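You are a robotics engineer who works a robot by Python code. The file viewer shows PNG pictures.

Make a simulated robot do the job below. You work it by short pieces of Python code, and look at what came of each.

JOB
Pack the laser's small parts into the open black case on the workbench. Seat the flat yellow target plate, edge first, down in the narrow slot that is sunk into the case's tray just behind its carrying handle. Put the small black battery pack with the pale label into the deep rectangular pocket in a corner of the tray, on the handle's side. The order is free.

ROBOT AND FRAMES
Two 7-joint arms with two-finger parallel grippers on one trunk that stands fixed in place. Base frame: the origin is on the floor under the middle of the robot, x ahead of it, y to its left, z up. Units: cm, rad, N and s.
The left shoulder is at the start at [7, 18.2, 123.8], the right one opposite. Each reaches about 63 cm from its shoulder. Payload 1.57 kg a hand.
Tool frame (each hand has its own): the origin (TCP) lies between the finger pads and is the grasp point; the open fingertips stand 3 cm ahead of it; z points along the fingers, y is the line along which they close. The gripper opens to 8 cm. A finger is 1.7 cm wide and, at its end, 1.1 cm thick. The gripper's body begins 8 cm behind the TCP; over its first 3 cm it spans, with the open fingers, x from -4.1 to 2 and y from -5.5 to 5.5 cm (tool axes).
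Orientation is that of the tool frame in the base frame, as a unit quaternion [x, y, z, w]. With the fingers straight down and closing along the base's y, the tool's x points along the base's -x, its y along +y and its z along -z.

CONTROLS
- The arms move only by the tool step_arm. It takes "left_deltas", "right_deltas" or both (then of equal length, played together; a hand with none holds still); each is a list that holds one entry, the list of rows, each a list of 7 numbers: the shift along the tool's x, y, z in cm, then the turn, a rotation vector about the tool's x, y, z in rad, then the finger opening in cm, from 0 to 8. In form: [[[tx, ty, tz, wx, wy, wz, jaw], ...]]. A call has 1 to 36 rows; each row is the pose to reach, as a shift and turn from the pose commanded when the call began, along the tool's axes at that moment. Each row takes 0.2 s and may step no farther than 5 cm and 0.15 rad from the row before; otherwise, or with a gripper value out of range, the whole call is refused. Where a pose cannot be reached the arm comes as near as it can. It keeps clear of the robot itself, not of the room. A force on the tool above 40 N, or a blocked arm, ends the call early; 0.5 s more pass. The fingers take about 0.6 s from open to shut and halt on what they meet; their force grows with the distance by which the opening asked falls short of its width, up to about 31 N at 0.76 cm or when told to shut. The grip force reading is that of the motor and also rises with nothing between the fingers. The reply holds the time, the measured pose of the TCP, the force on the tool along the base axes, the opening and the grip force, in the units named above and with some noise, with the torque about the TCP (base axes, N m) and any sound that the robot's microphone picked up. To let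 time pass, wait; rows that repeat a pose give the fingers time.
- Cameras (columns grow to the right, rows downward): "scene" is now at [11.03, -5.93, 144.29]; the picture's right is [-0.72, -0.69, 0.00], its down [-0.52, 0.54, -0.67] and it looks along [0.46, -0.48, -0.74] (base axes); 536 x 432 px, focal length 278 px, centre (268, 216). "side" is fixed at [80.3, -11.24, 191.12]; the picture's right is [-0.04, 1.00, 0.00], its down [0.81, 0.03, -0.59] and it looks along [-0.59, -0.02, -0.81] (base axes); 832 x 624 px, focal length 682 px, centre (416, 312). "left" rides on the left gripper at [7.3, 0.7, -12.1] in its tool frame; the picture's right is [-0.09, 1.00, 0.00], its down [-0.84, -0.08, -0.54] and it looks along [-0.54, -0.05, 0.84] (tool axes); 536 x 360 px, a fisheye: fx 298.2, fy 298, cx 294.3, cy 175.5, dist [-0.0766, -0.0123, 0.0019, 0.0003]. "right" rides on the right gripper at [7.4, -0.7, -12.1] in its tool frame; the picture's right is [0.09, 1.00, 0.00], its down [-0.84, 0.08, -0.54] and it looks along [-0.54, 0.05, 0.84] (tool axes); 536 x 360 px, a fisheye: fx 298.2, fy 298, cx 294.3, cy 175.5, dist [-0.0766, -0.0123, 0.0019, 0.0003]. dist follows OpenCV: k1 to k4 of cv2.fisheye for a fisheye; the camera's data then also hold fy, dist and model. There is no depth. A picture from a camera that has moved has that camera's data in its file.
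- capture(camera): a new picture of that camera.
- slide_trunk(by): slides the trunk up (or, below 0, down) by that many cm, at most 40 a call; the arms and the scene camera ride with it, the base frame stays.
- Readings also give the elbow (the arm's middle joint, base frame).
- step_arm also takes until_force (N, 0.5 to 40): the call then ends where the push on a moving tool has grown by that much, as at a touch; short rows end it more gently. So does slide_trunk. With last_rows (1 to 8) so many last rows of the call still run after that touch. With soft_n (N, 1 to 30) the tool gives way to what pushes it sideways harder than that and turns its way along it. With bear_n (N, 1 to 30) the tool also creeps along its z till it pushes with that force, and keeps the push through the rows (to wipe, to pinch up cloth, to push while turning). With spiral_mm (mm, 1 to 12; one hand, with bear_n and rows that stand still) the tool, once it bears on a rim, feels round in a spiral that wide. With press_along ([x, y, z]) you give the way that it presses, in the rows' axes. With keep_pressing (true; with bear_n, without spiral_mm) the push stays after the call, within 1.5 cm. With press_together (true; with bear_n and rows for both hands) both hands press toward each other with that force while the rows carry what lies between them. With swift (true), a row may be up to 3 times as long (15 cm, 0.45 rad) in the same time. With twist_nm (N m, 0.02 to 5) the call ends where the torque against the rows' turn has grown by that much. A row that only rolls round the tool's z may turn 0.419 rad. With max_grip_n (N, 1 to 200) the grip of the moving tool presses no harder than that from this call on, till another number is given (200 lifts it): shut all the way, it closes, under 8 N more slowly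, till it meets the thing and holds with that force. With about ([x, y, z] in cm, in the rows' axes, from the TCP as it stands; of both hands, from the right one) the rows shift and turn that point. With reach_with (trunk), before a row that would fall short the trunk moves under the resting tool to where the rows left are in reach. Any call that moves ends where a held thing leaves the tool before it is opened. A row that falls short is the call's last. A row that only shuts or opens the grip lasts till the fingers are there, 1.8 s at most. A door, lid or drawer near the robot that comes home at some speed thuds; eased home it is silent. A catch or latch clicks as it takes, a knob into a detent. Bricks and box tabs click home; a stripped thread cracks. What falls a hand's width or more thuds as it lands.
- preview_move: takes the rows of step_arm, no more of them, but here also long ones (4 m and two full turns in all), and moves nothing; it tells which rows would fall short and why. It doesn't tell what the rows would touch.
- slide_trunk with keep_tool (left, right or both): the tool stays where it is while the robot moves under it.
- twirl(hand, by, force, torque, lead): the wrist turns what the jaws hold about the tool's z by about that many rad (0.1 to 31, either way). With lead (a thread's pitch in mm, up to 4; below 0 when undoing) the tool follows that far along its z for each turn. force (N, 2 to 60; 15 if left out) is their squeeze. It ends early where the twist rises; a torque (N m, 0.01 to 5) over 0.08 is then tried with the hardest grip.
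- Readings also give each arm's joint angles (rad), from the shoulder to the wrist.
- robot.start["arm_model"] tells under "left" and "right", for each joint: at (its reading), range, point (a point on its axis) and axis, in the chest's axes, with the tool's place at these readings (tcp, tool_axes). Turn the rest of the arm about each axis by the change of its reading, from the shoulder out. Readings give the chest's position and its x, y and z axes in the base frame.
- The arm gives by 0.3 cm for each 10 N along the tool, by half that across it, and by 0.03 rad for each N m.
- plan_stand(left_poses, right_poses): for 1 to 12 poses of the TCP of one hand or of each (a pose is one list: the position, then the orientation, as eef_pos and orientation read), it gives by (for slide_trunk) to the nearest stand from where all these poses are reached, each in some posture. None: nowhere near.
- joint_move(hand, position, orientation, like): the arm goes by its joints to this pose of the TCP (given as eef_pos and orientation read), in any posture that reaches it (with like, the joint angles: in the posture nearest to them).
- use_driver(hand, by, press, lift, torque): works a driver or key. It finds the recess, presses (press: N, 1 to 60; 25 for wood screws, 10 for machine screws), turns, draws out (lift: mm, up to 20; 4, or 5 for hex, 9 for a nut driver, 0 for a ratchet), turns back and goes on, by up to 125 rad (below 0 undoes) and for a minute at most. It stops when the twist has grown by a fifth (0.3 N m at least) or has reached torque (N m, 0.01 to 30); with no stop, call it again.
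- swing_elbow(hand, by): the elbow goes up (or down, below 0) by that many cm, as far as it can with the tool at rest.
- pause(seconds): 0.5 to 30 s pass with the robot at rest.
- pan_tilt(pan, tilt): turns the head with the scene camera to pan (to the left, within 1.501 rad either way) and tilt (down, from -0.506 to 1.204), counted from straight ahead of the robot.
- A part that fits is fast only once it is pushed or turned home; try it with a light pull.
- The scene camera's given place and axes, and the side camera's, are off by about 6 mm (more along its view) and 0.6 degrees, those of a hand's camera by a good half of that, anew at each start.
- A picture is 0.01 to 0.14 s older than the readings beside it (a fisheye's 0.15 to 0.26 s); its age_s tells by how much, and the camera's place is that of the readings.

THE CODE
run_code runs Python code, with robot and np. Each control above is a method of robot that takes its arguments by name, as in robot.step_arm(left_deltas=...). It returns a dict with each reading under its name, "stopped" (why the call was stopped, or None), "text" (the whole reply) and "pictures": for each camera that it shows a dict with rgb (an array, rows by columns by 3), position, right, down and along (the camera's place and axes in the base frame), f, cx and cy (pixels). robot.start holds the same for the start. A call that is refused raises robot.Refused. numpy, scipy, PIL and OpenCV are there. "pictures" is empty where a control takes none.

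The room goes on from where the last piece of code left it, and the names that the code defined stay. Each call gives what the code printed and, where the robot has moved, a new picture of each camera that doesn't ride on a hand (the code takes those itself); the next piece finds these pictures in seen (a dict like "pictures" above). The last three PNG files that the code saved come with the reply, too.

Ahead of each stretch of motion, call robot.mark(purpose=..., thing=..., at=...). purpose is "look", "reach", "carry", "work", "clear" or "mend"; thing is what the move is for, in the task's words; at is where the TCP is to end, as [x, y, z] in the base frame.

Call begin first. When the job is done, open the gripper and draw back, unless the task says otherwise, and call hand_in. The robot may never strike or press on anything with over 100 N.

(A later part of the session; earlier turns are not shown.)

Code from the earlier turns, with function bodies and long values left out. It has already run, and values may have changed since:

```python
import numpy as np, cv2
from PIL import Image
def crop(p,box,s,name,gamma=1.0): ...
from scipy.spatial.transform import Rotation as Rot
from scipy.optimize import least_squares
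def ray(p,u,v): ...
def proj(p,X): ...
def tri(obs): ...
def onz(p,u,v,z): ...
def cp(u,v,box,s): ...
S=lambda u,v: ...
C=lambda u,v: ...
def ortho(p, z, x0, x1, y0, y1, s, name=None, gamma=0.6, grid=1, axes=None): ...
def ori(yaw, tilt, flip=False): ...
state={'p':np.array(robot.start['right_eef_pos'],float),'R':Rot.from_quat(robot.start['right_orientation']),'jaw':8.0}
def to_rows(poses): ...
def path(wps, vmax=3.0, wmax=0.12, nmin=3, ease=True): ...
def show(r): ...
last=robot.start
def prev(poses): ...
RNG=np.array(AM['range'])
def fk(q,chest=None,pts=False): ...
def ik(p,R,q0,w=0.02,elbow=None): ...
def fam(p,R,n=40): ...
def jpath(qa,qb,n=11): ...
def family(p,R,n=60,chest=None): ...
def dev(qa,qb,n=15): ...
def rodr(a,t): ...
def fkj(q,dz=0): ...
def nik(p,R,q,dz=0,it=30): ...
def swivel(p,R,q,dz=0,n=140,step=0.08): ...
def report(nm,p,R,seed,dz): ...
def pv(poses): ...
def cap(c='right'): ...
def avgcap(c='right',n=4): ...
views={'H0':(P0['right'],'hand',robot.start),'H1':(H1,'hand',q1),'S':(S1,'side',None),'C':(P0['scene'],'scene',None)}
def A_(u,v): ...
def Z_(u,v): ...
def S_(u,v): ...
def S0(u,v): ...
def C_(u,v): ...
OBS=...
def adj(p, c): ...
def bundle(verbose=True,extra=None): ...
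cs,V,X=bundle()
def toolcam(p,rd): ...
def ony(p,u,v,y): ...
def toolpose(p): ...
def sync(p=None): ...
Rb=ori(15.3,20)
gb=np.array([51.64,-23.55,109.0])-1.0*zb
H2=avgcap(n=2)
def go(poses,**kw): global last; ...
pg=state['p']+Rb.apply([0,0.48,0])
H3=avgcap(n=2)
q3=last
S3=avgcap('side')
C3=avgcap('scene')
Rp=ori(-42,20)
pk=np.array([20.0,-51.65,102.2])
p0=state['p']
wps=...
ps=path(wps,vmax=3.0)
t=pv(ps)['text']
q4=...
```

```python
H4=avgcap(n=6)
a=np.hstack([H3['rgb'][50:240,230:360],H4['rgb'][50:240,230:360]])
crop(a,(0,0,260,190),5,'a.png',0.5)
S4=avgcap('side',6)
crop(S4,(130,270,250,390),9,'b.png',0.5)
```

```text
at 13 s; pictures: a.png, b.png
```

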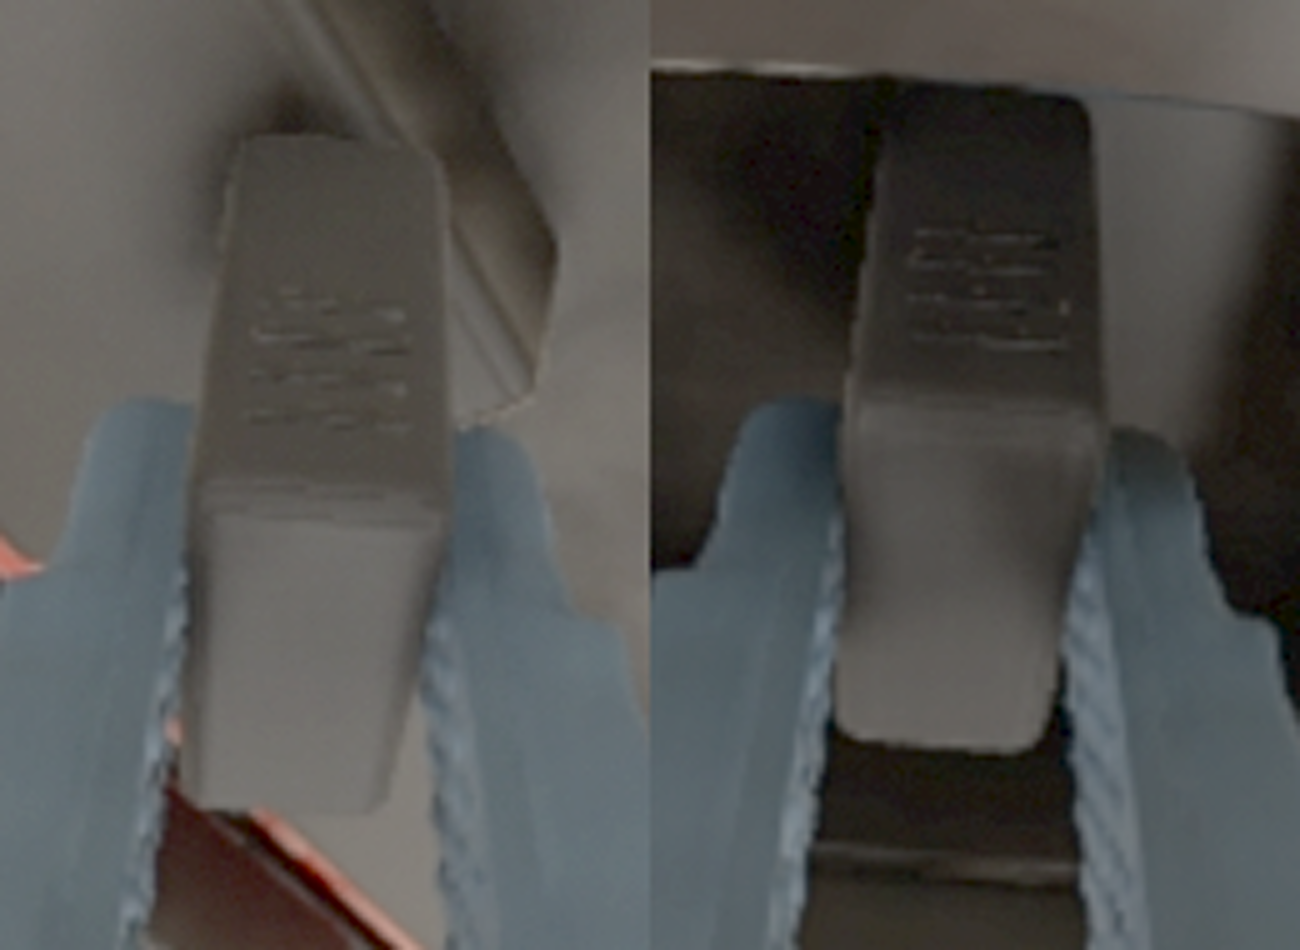

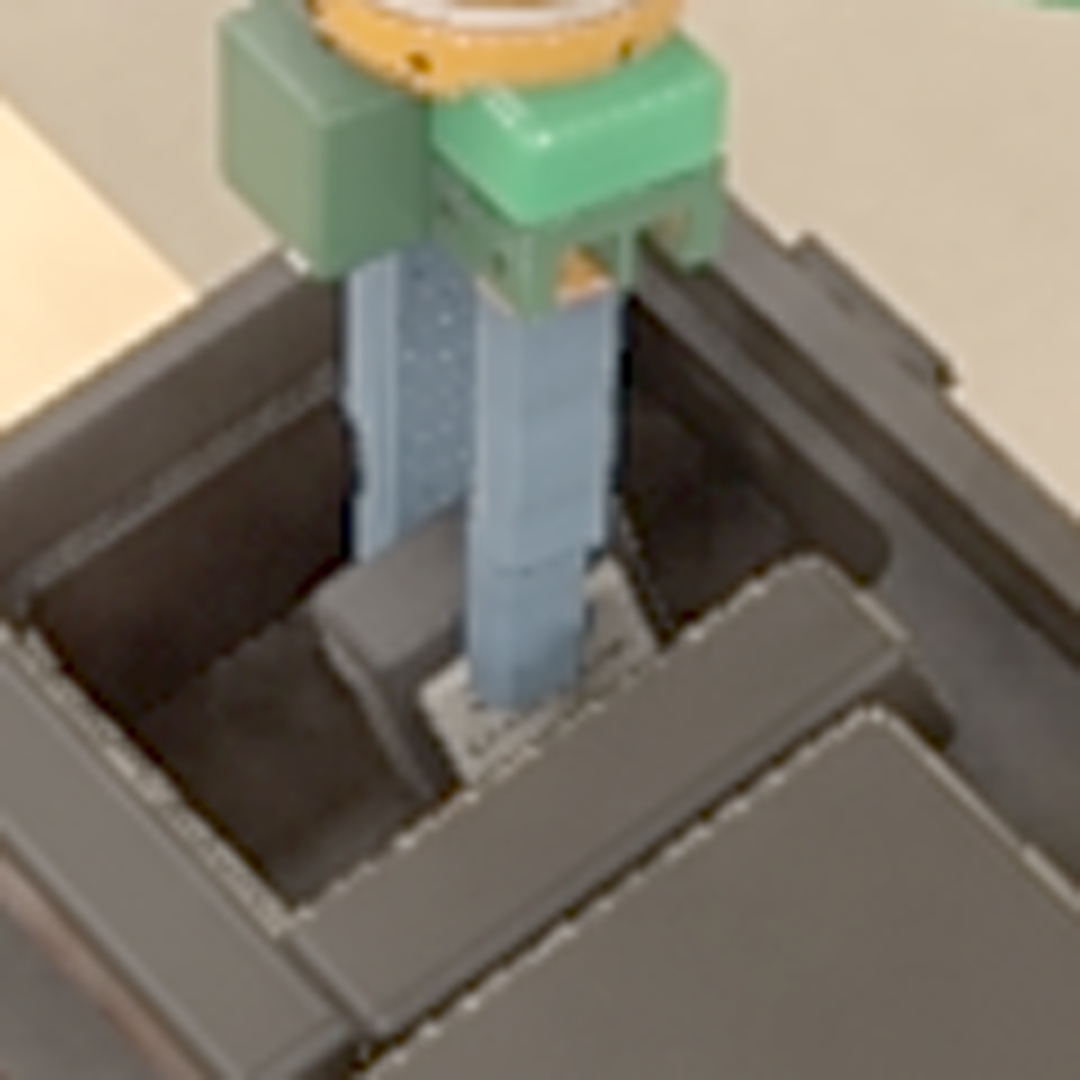

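```python
TC3=dict(H3);pp,RR=toolpose(H3)
def tcam(p,c=None):
    pp,RR=toolpose(p);q=adj(p,cs['hand'] if c is None else c);Ri=RR.inv()
    q['position']=Ri.apply(q['position']-pp)
    for k in ['right','down','along']: q[k]=Ri.apply(q[k])
    return q
T3=tcam(H3)
Vb=np.array([X['b_nr']+X['b_nl'],X['b_fr']+X['b_fl']])/2
nb=Vb[0].copy();nb[2]=105.4
Bt=RR.inv().apply(np.array([nb,Vb[0],Vb[1]])-pp);print(Bt.round(2))
uv3=np.array([cp(u,v,(230,50),5) for u,v in [(340,137),(322,505),(285,808)]])
uv4=np.array([cp(u,v,(230,50),5) for u,v in [(340,92),(322,412),(290,747)]])
print(proj(T3,Bt).round(1),uv3.round(1))
def f(x):
    c=Bt.mean(0);B=Rot.from_rotvec([0,x[2],0]).apply(Bt-c)+c+[x[0],0,x[1]]
    return np.r_[(proj(T3,B)-proj(T3,Bt)-(uv4-uv3))[:,1],0.5*x[0],0.5*x[1]]
s=least_squares(f,[0,0,0]);print(s.x,np.degrees(s.x[2]),s.fun)
print('world shift',toolpose(H4)[1].apply([s.x[0],0,s.x[1]]))
S4a=adj(S4,cs['side']);H4a=adj(H4,cs['hand'])
print(tri([(S4a,)+cp(380,668,(130,270),9),(H4a,)+cp(1045-650,745,(230,50),5)]),tri([(S4a,)+cp(310,605,(130,270),9),(H4a,)+cp(840-650,735,(230,50),5)]))
```

```text
[[ 3.22 -0.15  3.9 ]
 [ 1.4  -0.14 -1.12]
 [-3.1  -0.14  0.38]]
[[296.   81.4]
 [292.5 154.9]
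 [284.9 214.8]] [[297.6  77. ]
 [294.  150.6]
 [286.6 211.2]]
[ 0.48502252  0.55394849 -0.03934242] -2.2541545243405734 [-0.00615567  0.00205548  0.01236303  0.24251126  0.27697425]
world shift [-0.19954242  0.1796926  -0.68556485]
(array([ 22.66, -52.86, 102.33]), [0.04, 0.04]) (array([ 21.29, -54.58, 102.25]), [0.06, 0.06])
at 13 s; pictures: none, as the robot has not moved
```

```python
crop(H3,(100,0,260,115),8,'a.png',0.8)
crop(H3,(320,0,530,150),6,'b.png',0.5)
C4=avgcap('scene',8)
crop(C4,(135,160,265,290),8,'c.png',0.6)
```

```text
at 13 s; pictures: a.png, b.png, c.png
```

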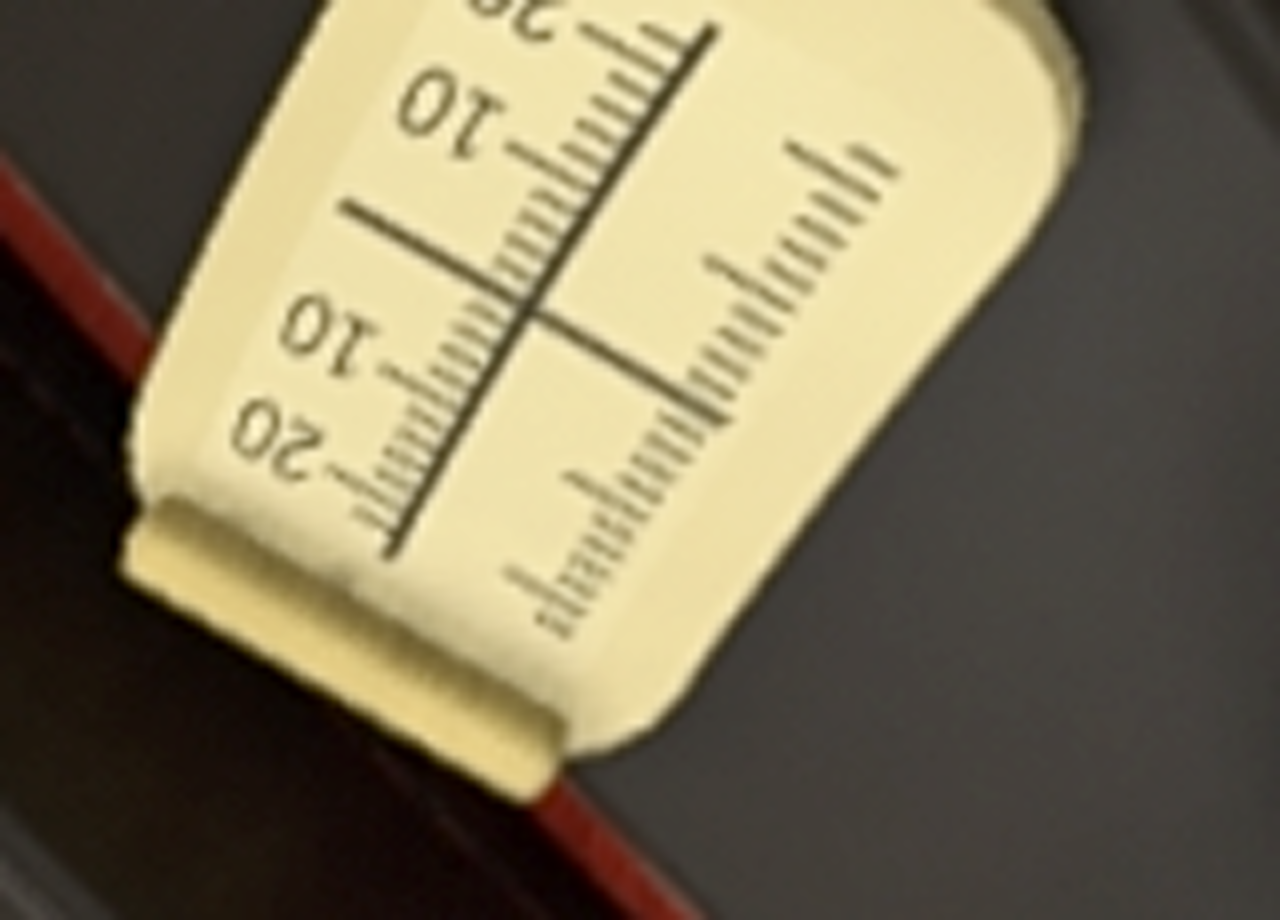

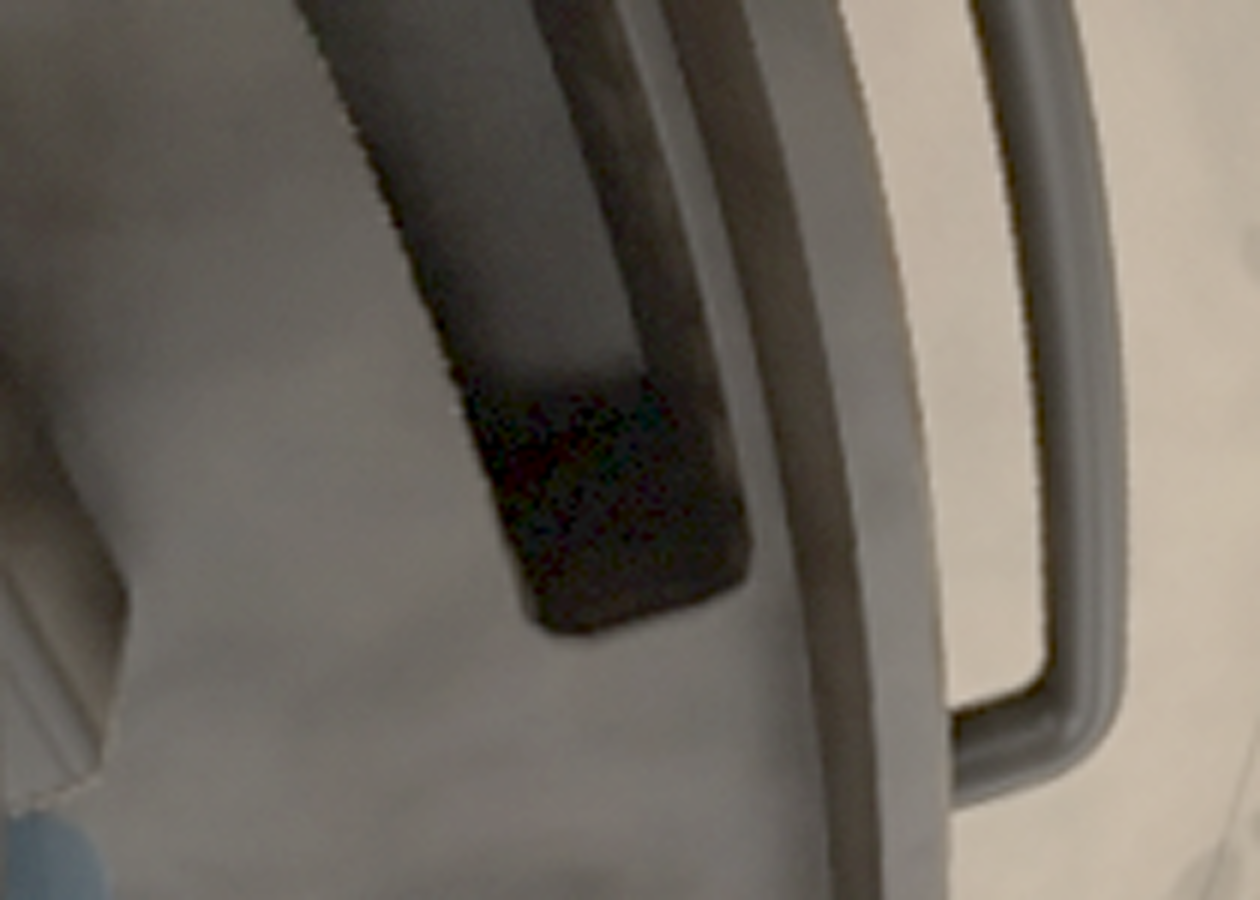

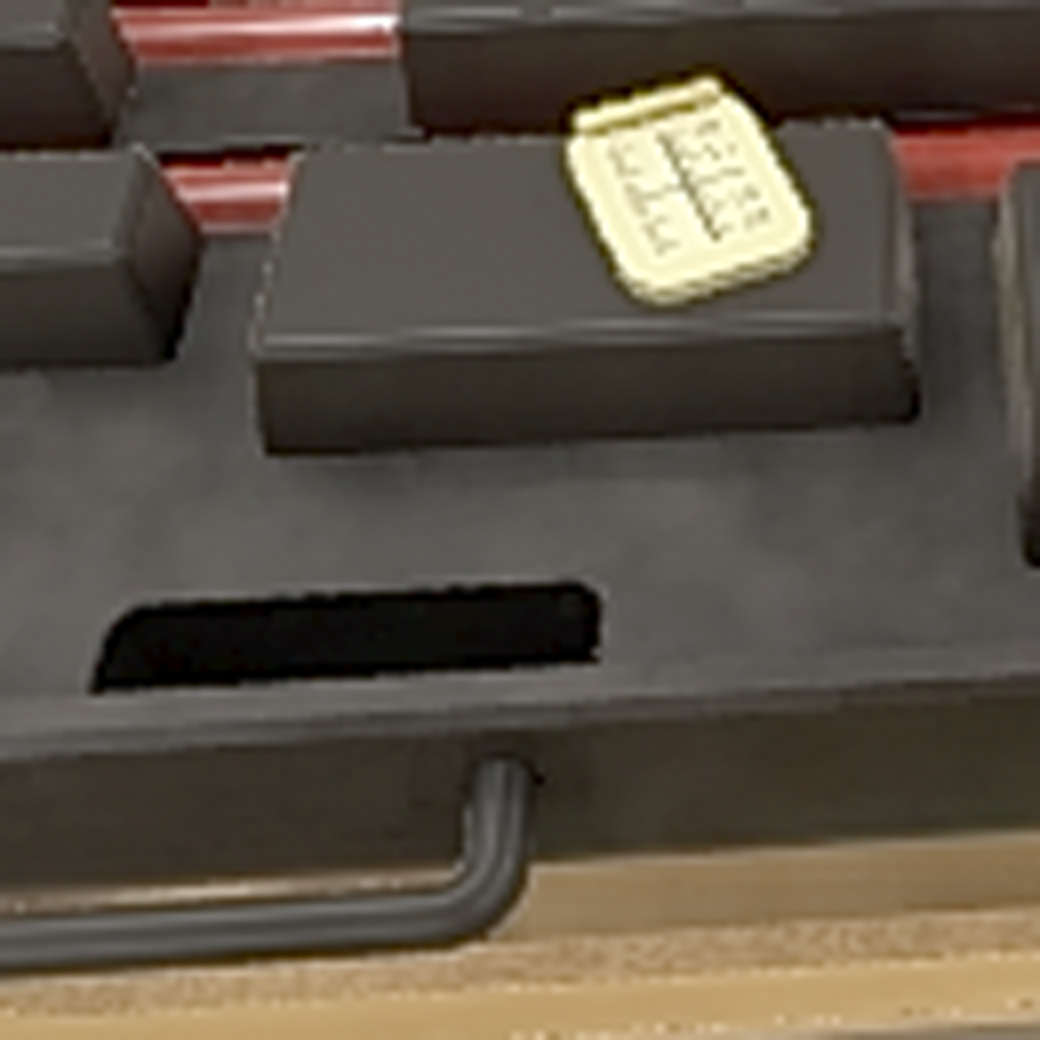

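```python
views['H3']=(H3,'hand',q3);views['H4']=(H4,'hand',q4)
def D_(u,v): return ('H3',)+cp(u,v,(100,0),8)
def E_(u,v): return ('H3',)+cp(u,v,(320,0),6)
def F_(u,v): return ('C',)+cp(u,v,(135,160),8)
def G_(u,v): return ('H4',)+cp(u,v,(0,0),2.2)
def SS(u,v): return ('S',)+cp(u,v,(130,270),9)
OBS['p_c']+= [D_(530,311),F_(686,186)]
OBS['p_far']+= [D_(389,559),F_(659,133)]
OBS['p_near']+= [D_(714,26),F_(716,238)]
OBS['p_r']+= [D_(339,205)]
OBS['p_l']+= [D_(724,421)]
OBS['blk_nl']+=[E_(100,772)]
OBS['blk_nl_bot']+=[E_(130,600)]
OBS['slot_fl']+=[E_(545,635)]
OBS['slot_nl']+=[E_(750,578)]
OBS['lip_l']=[D_(530,802),A_(228,287),F_(575,112),S_(213,905)]
OBS['lip_r']=[D_(120,572),A_(57,193),F_(712,76),S_(48,828)]
OBS['wall_a']=[G_(1000,372),SS(868,705)]
OBS['wall_b']=[G_(1088,388),SS(905,645)]
del OBS['wall_a'],OBS['wall_b']
OBS['hole1']=[G_(252,363),('C',)+tuple(proj(adj(C3,cs['scene']),[34-676/36,-40-810/36,101.95]))]
del OBS['hole1']
cs,V,X=bundle()
# case frame
th=np.radians(48.3);U=np.array([np.cos(th),np.sin(th),0]);N=np.array([np.sin(th),-np.cos(th),0]);O=np.array([45.5,-17.7,0])
def orthoc(p,z,u0,u1,n0,n1,s,gamma=0.5,U=None,N=None,O=None,grid=1):
    U=globals()['U'] if U is None else U;N=globals()['N'] if N is None else N;O=globals()['O'] if O is None else O
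    H=int((n1-n0)*s);W=int((u1-u0)*s);ii,jj=np.mgrid[0:H,0:W]
    nn=n1-(ii+.5)/s;uu=u1-(jj+.5)/s
    Pw=O+uu[...,None]*U+nn[...,None]*N+np.array([0,0,z])
    uv=proj(p,Pw).astype(np.float32)
    im=cv2.remap(np.asarray(p['rgb']),uv[...,0],uv[...,1],cv2.INTER_CUBIC);im=((im/255.)**gamma*255).astype(np.uint8)
    ov=im.copy()
    for x in range(int(np.ceil(n0)),int(n1)+1):
        r=int((n1-x)*s);cv2.line(ov,(0,r),(W,r),(0,255,255),1)
    for y in range(int(np.ceil(u0)),int(u1)+1):
        c=int((u1-y)*s);cv2.line(ov,(c,0),(c,H),(0,255,255),1)
    im=cv2.addWeighted(im,0.8,ov,0.2,0)
    for x in range(int(np.ceil(n0)),int(n1)+1): cv2.putText(im,str(x),(2,int((n1-x)*s)-2),0,0.45,(0,255,0),1)
    for y in range(int(np.ceil(u0)),int(u1)+1): cv2.putText(im,str(y),(int((u1-y)*s)+2,12),0,0.45,(0,255,0),1)
    return im
ims=[orthoc(p,101.95,-8,8,-5,3,40) for p in [adj(S4,cs['side']),adj(C4,cs['scene']),V['H0'],V['H1'],V['H3'],adj(H2,cs['hand'])]]
Image.fromarray(np.vstack([np.hstack(ims[i:i+2]) for i in (0,2,4)])).save('a.png')
for k in V: print(k,((V[k]['position']-O)@U).round(1),((V[k]['position']-O)@N).round(1),V[k]['position'][2].round(1))
```

```text
hand [-0.   -0.05  0.38] [ 0.35  0.11 -0.12]
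side [-0.18 -0.17  0.29] [ 0.33 -0.53 -0.05]
scene [ 0.37 -0.16 -0.93] [0.19 0.38 0.07]
b_nr [ 49.53 -25.2  110.67] [('H1', 0.3), ('H0', 1.2), ('S', 0.6), ('C', 0.7)]
b_nl [ 49.03 -23.23 110.56] [('H1', 0.4), ('H0', 1.2), ('S', 0.4), ('C', 0.6)]
b_fr [ 54.13 -23.96 110.83] [('H1', 0.3), ('S', 0.2), ('C', 0.9)]
b_fl [ 53.58 -21.98 110.61] [('H1', 0.9), ('S', 1.6), ('C', 1.3)]
b_bot_nl [ 49.18 -23.14 105.23] [('H1', 0.7), ('H0', 0.7), ('C', 1.8)]
p_c [ 48.46 -31.57 105.95] [('H1', 0.3), ('H0', 0.4), ('S', 0.3), ('H3', 0.2), ('C', 0.5)]
p_far [ 50.63 -32.4  106.01] [('H1', 0.1), ('H0', 1.1), ('S', 0.2), ('H3', 0.4), ('C', 0.5)]
p_near [ 46.21 -30.7  105.97] [('H0', 0.9), ('S', 0.5), ('H3', 0.4), ('C', 0.3)]
p_r [ 47.82 -33.02 106.07] [('H1', 0.5), ('S', 0.2), ('H3', 0.4)]
p_l [ 49.01 -30.09 106.01] [('H1', 0.6), ('S', 1.0), ('H3', 0.7)]
blk_nl [ 52.05 -20.47 105.14] [('H1', 0.5), ('H0', 2.1), ('S', 1.1), ('C', 0.8), ('H3', 0.4)]
blk_nl_bot [ 52.   -19.86 101.9 ] [('H1', 0.2), ('H0', 0.7), ('C', 0.4), ('H3', 0.5)]
blk_fl [ 57.78 -25.57 105.16] [('H1', 0.4), ('H0', 0.7), ('S', 0.6)]
blk_nr [ 41.44 -32.38 105.17] [('H0', 0.3), ('S', 0.3)]
slot_fl [ 50.26 -14.61 101.67] [('H1', 0.4), ('S', 1.0), ('C', 0.4), ('H3', 0.2)]
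slot_nl [ 48.13 -12.56 101.59] [('H1', 0.3), ('S', 0.5), ('H3', 0.5)]
slot_fr [ 42.58 -23.08 101.78] [('H0', 0.3), ('S', 0.2), ('C', 0.3)]
lip_l [ 52.32 -30.96 106.36] [('H3', 0.9), ('H1', 0.8), ('C', 0.6), ('S', 0.7)]
lip_r [ 50.89 -34.6  106.39] [('H3', 0.3), ('H1', 0.6), ('C', 0.3), ('S', 0.0)]
H0 -31.7 -11.7 137.8
H1 -11.7 0.4 127.3
S 27.6 21.6 191.0
C -14.5 -34.1 145.1
H3 -10.1 2.7 118.8
H4 -43.0 -7.3 111.3
at 13 s; pictures: a.png
```

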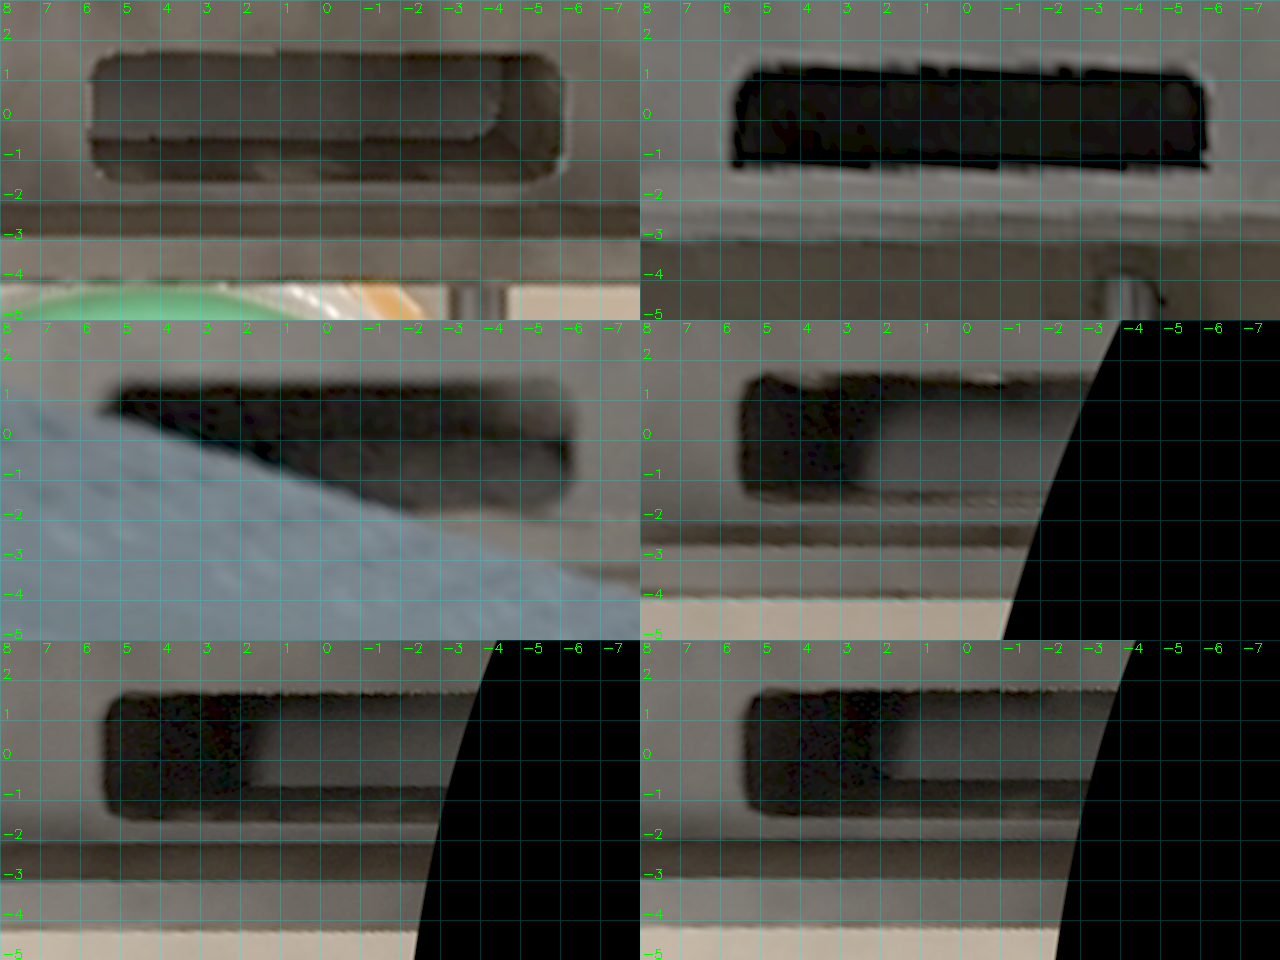

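```python
a_=X['p_far']-X['p_near'];a_[2]=0;a_/=np.linalg.norm(a_);yawp=np.degrees(np.arctan2(a_[1],a_[0]));print(yawp)
l_=np.array([-a_[1],a_[0],0]);Oc=X['p_c'].copy();Oc[2]=0
ims=[orthoc(p,106.0,-4,4,-5,5,50,U=l_,N=a_,O=Oc,gamma=1.0) for p in [adj(S4,cs['side']),adj(C4,cs['scene']),V['H3'],V['H0'],V['H1'],adj(H2,cs['hand'])]]
Image.fromarray(np.vstack([np.hstack(ims[i:i+3]) for i in (0,3)])).save('a.png')
p0=state['p']
def job(al,lean=6,via=None,h=5):
    Rg_=ori(yawp,al);Rs_=ori(-41.7,90-al-lean,True)
    tip=Oc+a_*(-3.5+2.3)+[0,0,105.85]
    g_=tip-2.7*Rg_.apply([0,0,1]);ts=O+0.7*N+[0,0,101.8];ss=ts-2.7*Rs_.apply([0,0,1])
    mid=ori(-30,45)*Rot.from_rotvec([0,0,-np.pi/2])
    poses=[(p0+[0,0,10],Rp,4.2)]+(via or [])+[(g_-h*Rg_.apply([0,0,1])+[0,0,1],Rg_,7),(g_,Rg_,7),(g_+[0,0,4],Rg_,0),(np.array([44,-23,113]),mid,0),(ss+[0,0,7],Rs_,0),(ss,Rs_,0)]
    return poses
for al in [35,38,40,42,45,50]:
    print(al,pv(job(al))['text'][:170])
    print(al,'via',pv(job(al,via=[(np.array([36,-42,112.]),ori(-30,25),6),(np.array([44,-32,112.]),ori(-22,28),6)]))['text'][:170])
```

```text
-21.09696835518038
35 right hand would fall short: row 5, 6, 7 (row 5: the arm would meet the robot's body; short by 6.8 cm and 1.257 rad; another posture of the arm reaches the last pose; wit
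35 via right hand would fall short: row 8 (row 8: the arm would meet the robot's body; short by 5.9 cm and 4.294 rad; another posture of the arm reaches the last pose; with reac
38 right hand would fall short: row 2, 5, 6, 7 (row 2: the arm would meet the robot's body; short by 0.7 cm and 0.017 rad; another posture of the arm reaches the last pose; 
38 via right hand would fall short: row 8 (row 8: the arm would meet the robot's body; short by 5.8 cm and 4.276 rad; another posture of the arm reaches the last pose; with reac
40 right hand would fall short: row 2, 5, 6, 7 (row 2: the arm would meet the robot's body; short by 1.2 cm and 0.017 rad; another posture of the arm reaches the last pose; 
40 via right hand would fall short: row 8, 9 (row 8: the arm would meet the robot's body; short by 5.7 cm and 4.241 rad; another posture of the arm reaches the last pose; with r
42 right hand would fall short: row 2, 3, 5, 6, 7 (row 2: the arm would meet the robot's body; short by 1.3 cm and 0.017 rad; another posture of the arm reaches the last pos
42 via right hand would fall short: row 8, 9 (row 8: the arm would meet the robot's body; short by 5.6 cm and 4.241 rad; another posture of the arm reaches the last pose; with r
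45 right hand would fall short: row 2, 3, 4, 5, 6, 7 (row 2: the arm would meet the robot's body; short by 1.9 cm and 0.035 rad; another posture of the arm reaches the last 
45 via right hand would fall short: row 4, 8, 9 (row 4: the arm would meet the robot's body; short by 0.4 cm and 0.035 rad; another posture of the arm reaches the last pose; wit
50 right hand would fall short: row 2, 3, 4, 5, 6, 7 (row 2: the arm would meet the robot's body; short by 2.8 cm and 0.052 rad; another posture of the arm reaches the last 
50 via right hand would fall short: row 4, 8, 9 (row 4: the arm would meet the robot's body; short by 1.2 cm and 0.122 rad; another posture of the arm reaches the last pose; wit
at 13 s; pictures: scene, side, a.png
```

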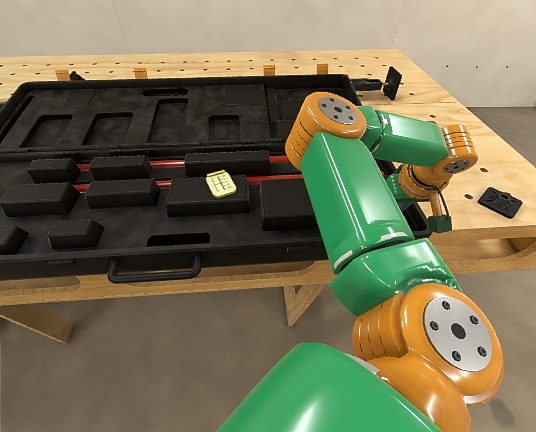

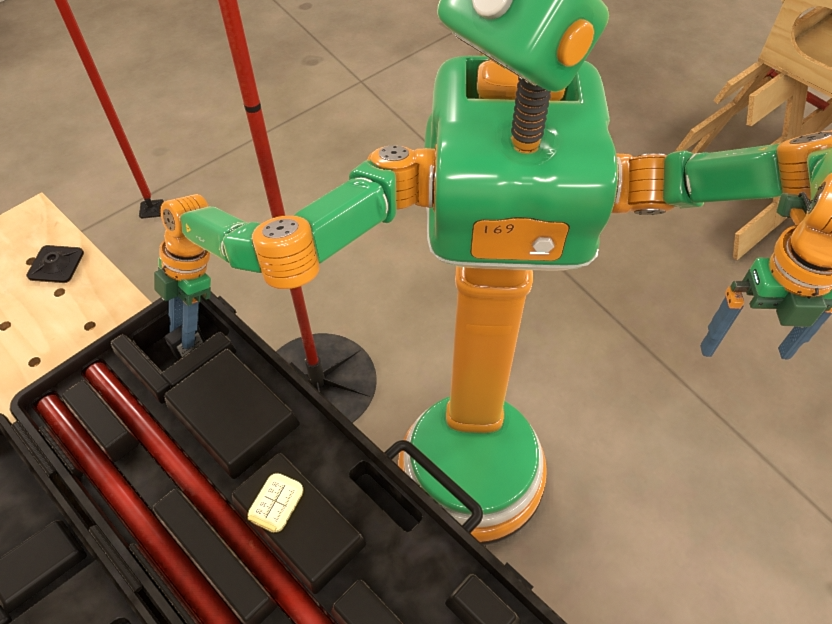

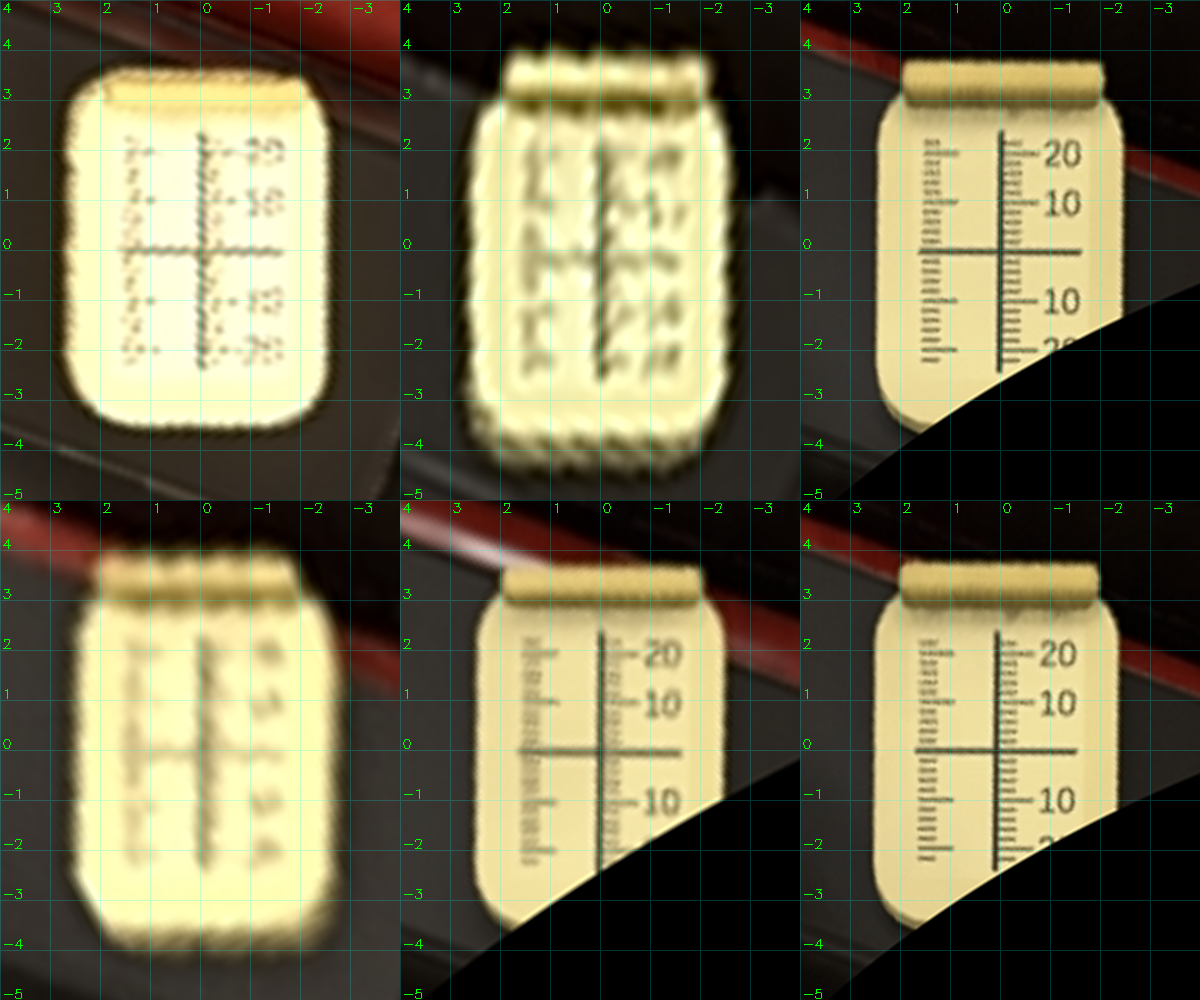

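```python
def keyp(al,lean=0,dz=0):
    Rg_=ori(yawp,al);Rs_=ori(-41.7,90-al-lean,True)
    tip=Oc+a_*(-3.5+2.3)+[0,0,105.85-dz]
    g_=tip-2.7*Rg_.apply([0,0,1]);ts=O+0.7*N+[0,0,101.8-dz];ss=ts-2.7*Rs_.apply([0,0,1])
    return g_,Rg_,ss,Rs_
mid=ori(-30,50)*Rot.from_rotvec([0,0,-np.pi/2])
g0,Rg0,s0,Rs0=keyp(25)
force=[(p0+[0,0,10],Rp,4.2),(g0+[0,0,6],Rg0,7),(g0,Rg0,7),(g0+[0,0,6],Rg0,0),(np.array([46,-24,114]),mid,0),(s0+[0,0,7],Rs0,0),(s0,Rs0,0)]
print(pv(force)['text'])
for dz in [0,3,6]:
  for al,lean in [(35,5),(40,5),(45,0),(45,5),(50,5)]:
    g_,Rg_,ss,Rs_=keyp(al,lean,dz)
    m=np.array([45,-23,113-dz])
    poses=force+[(m,mid,0),(g_+[-1,0,5],Rg_,7),(g_,Rg_,7),(g_+[0,0,4],Rg_,0),(m,mid,0),(ss+[0,0,6],Rs_,0),(ss,Rs_,0)]
    print(dz,al,lean,pv(poses)['text'][:150])
```

```text
right hand would fall short: row 6 (row 6: the arm would meet the robot's body; short by 6.1 cm and 3.386 rad; another posture of the arm reaches the last pose; with reach_with the robot looks for a place from which the rows are in reach)
0 35 5 right hand would fall short: row 6, 8, 9, 10, 11, 12, 13 (row 6: the arm would meet the robot's body; short by 6.1 cm and 3.386 rad; another posture o
0 40 5 right hand would fall short: row 6, 8, 9, 10, 11, 12, 13 (row 6: the arm would meet the robot's body; short by 6.1 cm and 3.386 rad; another posture o
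0 45 0 right hand would fall short: row 6, 8, 9, 10, 11, 12, 13 (row 6: the arm would meet the robot's body; short by 6.1 cm and 3.386 rad; another posture o
0 45 5 right hand would fall short: row 6, 8, 9, 10, 11, 12, 13 (row 6: the arm would meet the robot's body; short by 6.1 cm and 3.386 rad; another posture o
0 50 5 right hand would fall short: row 6, 8, 9, 10, 11, 12, 13, 14 (row 6: the arm would meet the robot's body; short by 6.1 cm and 3.386 rad; another postu
3 35 5 right hand would fall short: row 6, 8, 9, 10, 11, 12, 13 (row 6: the arm would meet the robot's body; short by 6.1 cm and 3.386 rad; another posture o
3 40 5 right hand would fall short: row 6, 8, 9, 10, 11, 12, 13 (row 6: the arm would meet the robot's body; short by 6.1 cm and 3.386 rad; another posture o
3 45 0 right hand would fall short: row 6, 8, 9, 10, 11, 12, 13 (row 6: the arm would meet the robot's body; short by 6.1 cm and 3.386 rad; another posture o
3 45 5 right hand would fall short: row 6, 8, 9, 10, 11, 12, 13 (row 6: the arm would meet the robot's body; short by 6.1 cm and 3.386 rad; another posture o
3 50 5 right hand would fall short: row 6, 8, 9, 10, 11, 12, 13 (row 6: the arm would meet the robot's body; short by 6.1 cm and 3.386 rad; another posture o
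6 35 5 right hand would fall short: row 6, 8, 9, 10, 11, 12, 13 (row 6: the arm would meet the robot's body; short by 6.1 cm and 3.386 rad; another posture o
6 40 5 right hand would fall short: row 6, 8, 9, 10, 11, 12, 13 (row 6: the arm would meet the robot's body; short by 6.1 cm and 3.386 rad; another posture o
6 45 0 right hand would fall short: row 6, 8, 9, 10, 11, 12, 13 (row 6: the arm would meet the robot's body; short by 6.1 cm and 3.386 rad; another posture o
6 45 5 right hand would fall short: row 6, 8, 9, 10, 11, 12, 13 (row 6: the arm would meet the robot's body; short by 6.1 cm and 3.386 rad; another posture o
6 50 5 right hand would fall short: row 6, 8, 9, 10, 11, 12, 13 (row 6: the arm would meet the robot's body; short by 6.1 cm and 3.386 rad; another posture o
at 13 s; pictures: scene, side
```

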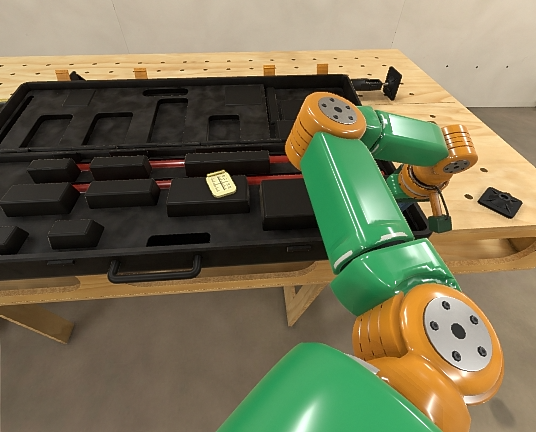

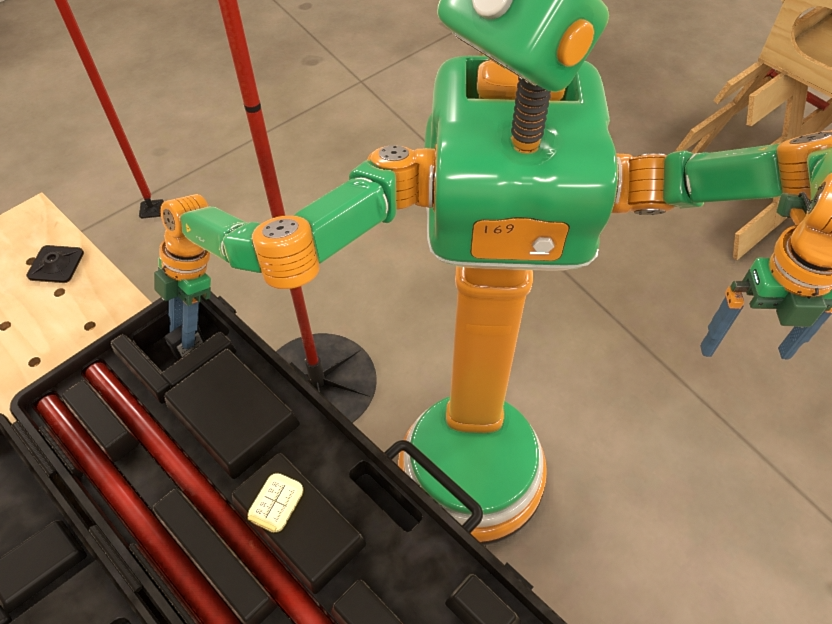

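```python
from scipy.optimize import minimize
qn=np.array(last['right_joint angles'])
pl=np.array([21.5,-50,115.]);Rl=ori(-42,30)
qa,ok=nik(pl,Rl,qn.copy());print('lifted',qa.round(2),ok)
g_,Rg_,ss,Rs_=keyp(48,4)
pre2=g_-6*Rg_.apply([0,0,1])+[0,0,5]
Q=swivel(pre2,Rg_,[1.3,1.15,-1.25,2.08,0.72,-1.42,1.3],n=60)
for q in Q[::4]: print(q.round(2),fkj(q)[3][3].round(0),np.round(dev(qa,q)))
def seg(qa,qb,n=8):
    return np.array([fkj(qa+(qb-qa)*s)[0] for s in np.linspace(0,1,n)])
def cost(x,qa,qb):
    K=[qa]+list(x.reshape(-1,7))+[qb];P=np.vstack([seg(a,b) for a,b in zip(K[:-1],K[1:])])
    L=np.linalg.norm(np.diff(P,axis=0),axis=1).sum()
    Jl=sum(np.linalg.norm(a-b) for a,b in zip(K[:-1],K[1:]))
    return L+8*Jl+5*np.maximum(0,113-P[:,2]).sum()
best=[]
for qb in Q[::4]:
    if np.any(qb<RNG[:,0]) or np.any(qb>RNG[:,1]) or not(108<fkj(qb)[3][3][2]<126) or qb[2]>0: continue
    s=minimize(cost,np.array([0.6,0.5,0.4,1.8,1.2,0,1.3]),args=(qa,qb),bounds=[(a+0.1,b-0.1) for a,b in RNG],method='L-BFGS-B',options={'maxiter':40})
    p,R,_,Pp=fkj(s.x)
    print(round(s.fun),qb.round(2),'via',s.x.round(2),p.round(0),R[:,2].round(2),Pp[3].round(0),np.round(dev(qa,s.x)),np.round(dev(s.x,qb)))
```

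```text
lifted [2.03 0.27 1.32 1.95 1.64 1.5  1.57] True
[ 2.92  0.98 -2.8   2.29  1.18 -1.07  1.55] [ 12. -36. 136.] [ 67. 115. 187.]
[ 2.8   1.12 -2.61  2.29  1.15 -1.22  1.48] [ 12. -37. 133.] [ 66. 115. 184.]
[ 2.62  1.21 -2.39  2.29  1.12 -1.33  1.42] [ 13. -38. 131.] [ 65. 115. 181.]
[ 2.43  1.26 -2.16  2.29  1.09 -1.41  1.38] [ 13. -38. 129.] [ 64. 115. 178.]
[ 2.23  1.29 -1.92  2.29  1.07 -1.47  1.35] [ 14. -39. 128.] [ 63. 115. 176.]
[ 2.02  1.3  -1.69  2.29  1.05 -1.53  1.32] [ 14. -39. 127.] [ 62. 115. 173.]
[ 1.81  1.31 -1.46  2.29  1.03 -1.58  1.29] [ 15. -39. 126.] [ 61. 115. 169.]
[ 1.6   1.29 -1.23  2.29  1.   -1.63  1.26] [ 15. -39. 125.] [ 59. 115. 166.]
[ 1.39  1.26 -0.99  2.29  0.97 -1.69  1.22] [ 16. -38. 123.] [ 57. 115. 162.]
[ 1.2   1.21 -0.77  2.29  0.93 -1.76  1.17] [ 16. -38. 122.] [ 55. 115. 158.]
[ 1.03  1.12 -0.55  2.29  0.87 -1.85  1.09] [ 17. -37. 120.] [ 53. 115. 154.]
[ 0.9   0.99 -0.36  2.29  0.78 -1.96  0.98] [ 18. -36. 118.] [ 51. 115. 149.]
[ 0.83  0.84 -0.21  2.29  0.65 -2.08  0.84] [ 20. -34. 115.] [ 49. 115. 145.]
[ 0.79  0.68 -0.1   2.29  0.5  -2.17  0.67] [ 21. -32. 113.] [ 48. 115. 140.]
[ 0.78  0.52 -0.01  2.29  0.32 -2.24  0.48] [ 22. -29. 112.] [ 46. 115. 136.]
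[ 0.79  0.38  0.07  2.29  0.14 -2.28  0.28] [ 23. -26. 111.] [ 45. 115. 132.]
155 [ 1.81  1.31 -1.46  2.29  1.03 -1.58  1.29] via [ 0.08  1.03 -0.24  0.32  1.47  1.91  1.46] [ 18. -57. 122.] [ 0.14 -0.17  0.98] [ 10. -37. 112.] [  3. 115.  17.] [ 22. 116.  78.]
153 [ 1.6   1.29 -1.23  2.29  1.   -1.63  1.26] via [ 0.08  0.99 -0.16  0.36  1.45  1.91  1.45] [ 17. -57. 121.] [ 0.06 -0.21  0.98] [ 10. -36. 112.] [  2. 115.  16.] [ 22. 116.  78.]
152 [ 1.39  1.26 -0.99  2.29  0.97 -1.69  1.22] via [ 0.09  0.94 -0.06  0.43  1.41  1.91  1.43] [ 17. -56. 120.] [-0.03 -0.26  0.97] [ 10. -36. 111.] [  2. 115.  15.] [ 22. 117.  79.]
149 [ 1.2   1.21 -0.77  2.29  0.93 -1.76  1.17] via [0.14 0.77 0.11 0.57 1.29 1.91 1.42] [ 18. -54. 117.] [-0.19 -0.36  0.92] [ 11. -34. 109.] [  4. 115.  15.] [ 22. 117.  79.]
146 [ 1.03  1.12 -0.55  2.29  0.87 -1.85  1.09] via [0.29 0.2  0.48 1.08 0.86 1.62 1.4 ] [ 25. -47. 113.] [-0.33 -0.66  0.67] [ 15. -23. 104.] [  6. 113.  20.] [ 22. 113.  77.]
140 [ 0.9   0.99 -0.36  2.29  0.78 -1.96  0.98] via [ 0.35 -0.12  0.66  1.36  0.69  1.33  1.36] [ 27. -45. 113.] [-0.28 -0.8   0.53] [ 16. -17. 104.] [  5. 113.  21.] [ 22. 113.  72.]
at 13 s; pictures: none, as the robot has not moved
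```

```python
def to_rows(poses):
    p0_,R0=state['p'],state['R'];out=[];pr=np.zeros(3)
    for p,R,j in poses:
        v=(R0.inv()*R).as_rotvec();n=np.linalg.norm(v)
        if n>1e-6:
            alt=v*(1-2*np.pi/n)
            if np.linalg.norm(alt-pr)<np.linalg.norm(v-pr): v=alt
        pr=v;out.append(list(map(float,np.r_[R0.inv().apply(p-p0_),v,j])))
    return out
print(pv(force)['text'])
for al in [35,38,40,42,45,50]:
    print(al,pv(job(al))['text'][:150])
    print(al,'via',pv(job(al,via=[(np.array([36,-42,112.]),ori(-30,25),6),(np.array([44,-32,112.]),ori(-22,28),6)]))['text'][:150])
for dz in [0,3,6]:
  for al,lean in [(35,5),(40,5),(45,0),(45,5),(50,5)]:
    g_,Rg_,ss,Rs_=keyp(al,lean,dz)
    m=np.array([45,-23,113-dz])
    poses=force+[(m,mid,0),(g_+[-1,0,5],Rg_,7),(g_,Rg_,7),(g_+[0,0,4],Rg_,0),(m,mid,0),(ss+[0,0,6],Rs_,0),(ss,Rs_,0)]
    print(dz,al,lean,pv(poses)['text'][:150])
```

```text
every row is in reach
35 right hand would fall short: row 5, 6, 7 (row 5: the arm would meet the robot's body; short by 6.8 cm and 1.257 rad; another posture of the arm reache
35 via every row is in reach
38 right hand would fall short: row 2, 5, 6, 7 (row 2: the arm would meet the robot's body; short by 0.7 cm and 0.017 rad; another posture of the arm rea
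38 via right hand would fall short: row 8 (row 8: the arm would meet the robot's body; short by 3.8 cm and 0.873 rad; another posture of the arm reaches the 
40 right hand would fall short: row 2, 5, 6, 7 (row 2: the arm would meet the robot's body; short by 1.2 cm and 0.017 rad; another posture of the arm rea
40 via right hand would fall short: row 8 (row 8: the arm would meet the robot's body; short by 4.6 cm and 1.047 rad; another posture of the arm reaches the 
42 right hand would fall short: row 2, 3, 5, 6, 7 (row 2: the arm would meet the robot's body; short by 1.3 cm and 0.017 rad; another posture of the arm 
42 via right hand would fall short: row 8, 9 (row 8: the arm would meet the robot's body; short by 4.9 cm and 1.117 rad; another posture of the arm reaches t
45 right hand would fall short: row 2, 3, 4, 5, 6, 7 (row 2: the arm would meet the robot's body; short by 1.9 cm and 0.035 rad; another posture of the a
45 via right hand would fall short: row 4, 8, 9 (row 4: the arm would meet the robot's body; short by 0.4 cm and 0.035 rad; another posture of the arm reache
50 right hand would fall short: row 2, 3, 4, 5, 6, 7 (row 2: the arm would meet the robot's body; short by 2.8 cm and 0.052 rad; another posture of the a
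50 via right hand would fall short: row 4, 8, 9 (row 4: the arm would meet the robot's body; short by 1.2 cm and 0.122 rad; another posture of the arm reache
0 35 5 every row is in reach
0 40 5 every row is in reach
0 45 0 every row is in reach
0 45 5 right hand would fall short: row 13 (row 13: the arm would meet the robot's body; short by 2.8 cm and 0.593 rad; another posture of the arm reaches th
0 50 5 right hand would fall short: row 13, 14 (row 13: the arm would meet the robot's body; short by 3.6 cm and 0.803 rad; another posture of the arm reache
3 35 5 every row is in reach
3 40 5 every row is in reach
3 45 0 every row is in reach
3 45 5 every row is in reach
3 50 5 right hand would fall short: row 10, 13 (row 10: the arm would meet the robot's body; short by 1.0 cm and 0.0 rad; another posture of the arm reaches 
6 35 5 every row is in reach
6 40 5 every row is in reach
6 45 0 every row is in reach
6 45 5 every row is in reach
6 50 5 right hand would fall short: row 10 (row 10: the arm would meet the robot's body; short by 4.8 cm and 0.0 rad; another posture of the arm reaches the
at 13 s; pictures: scene, side
```

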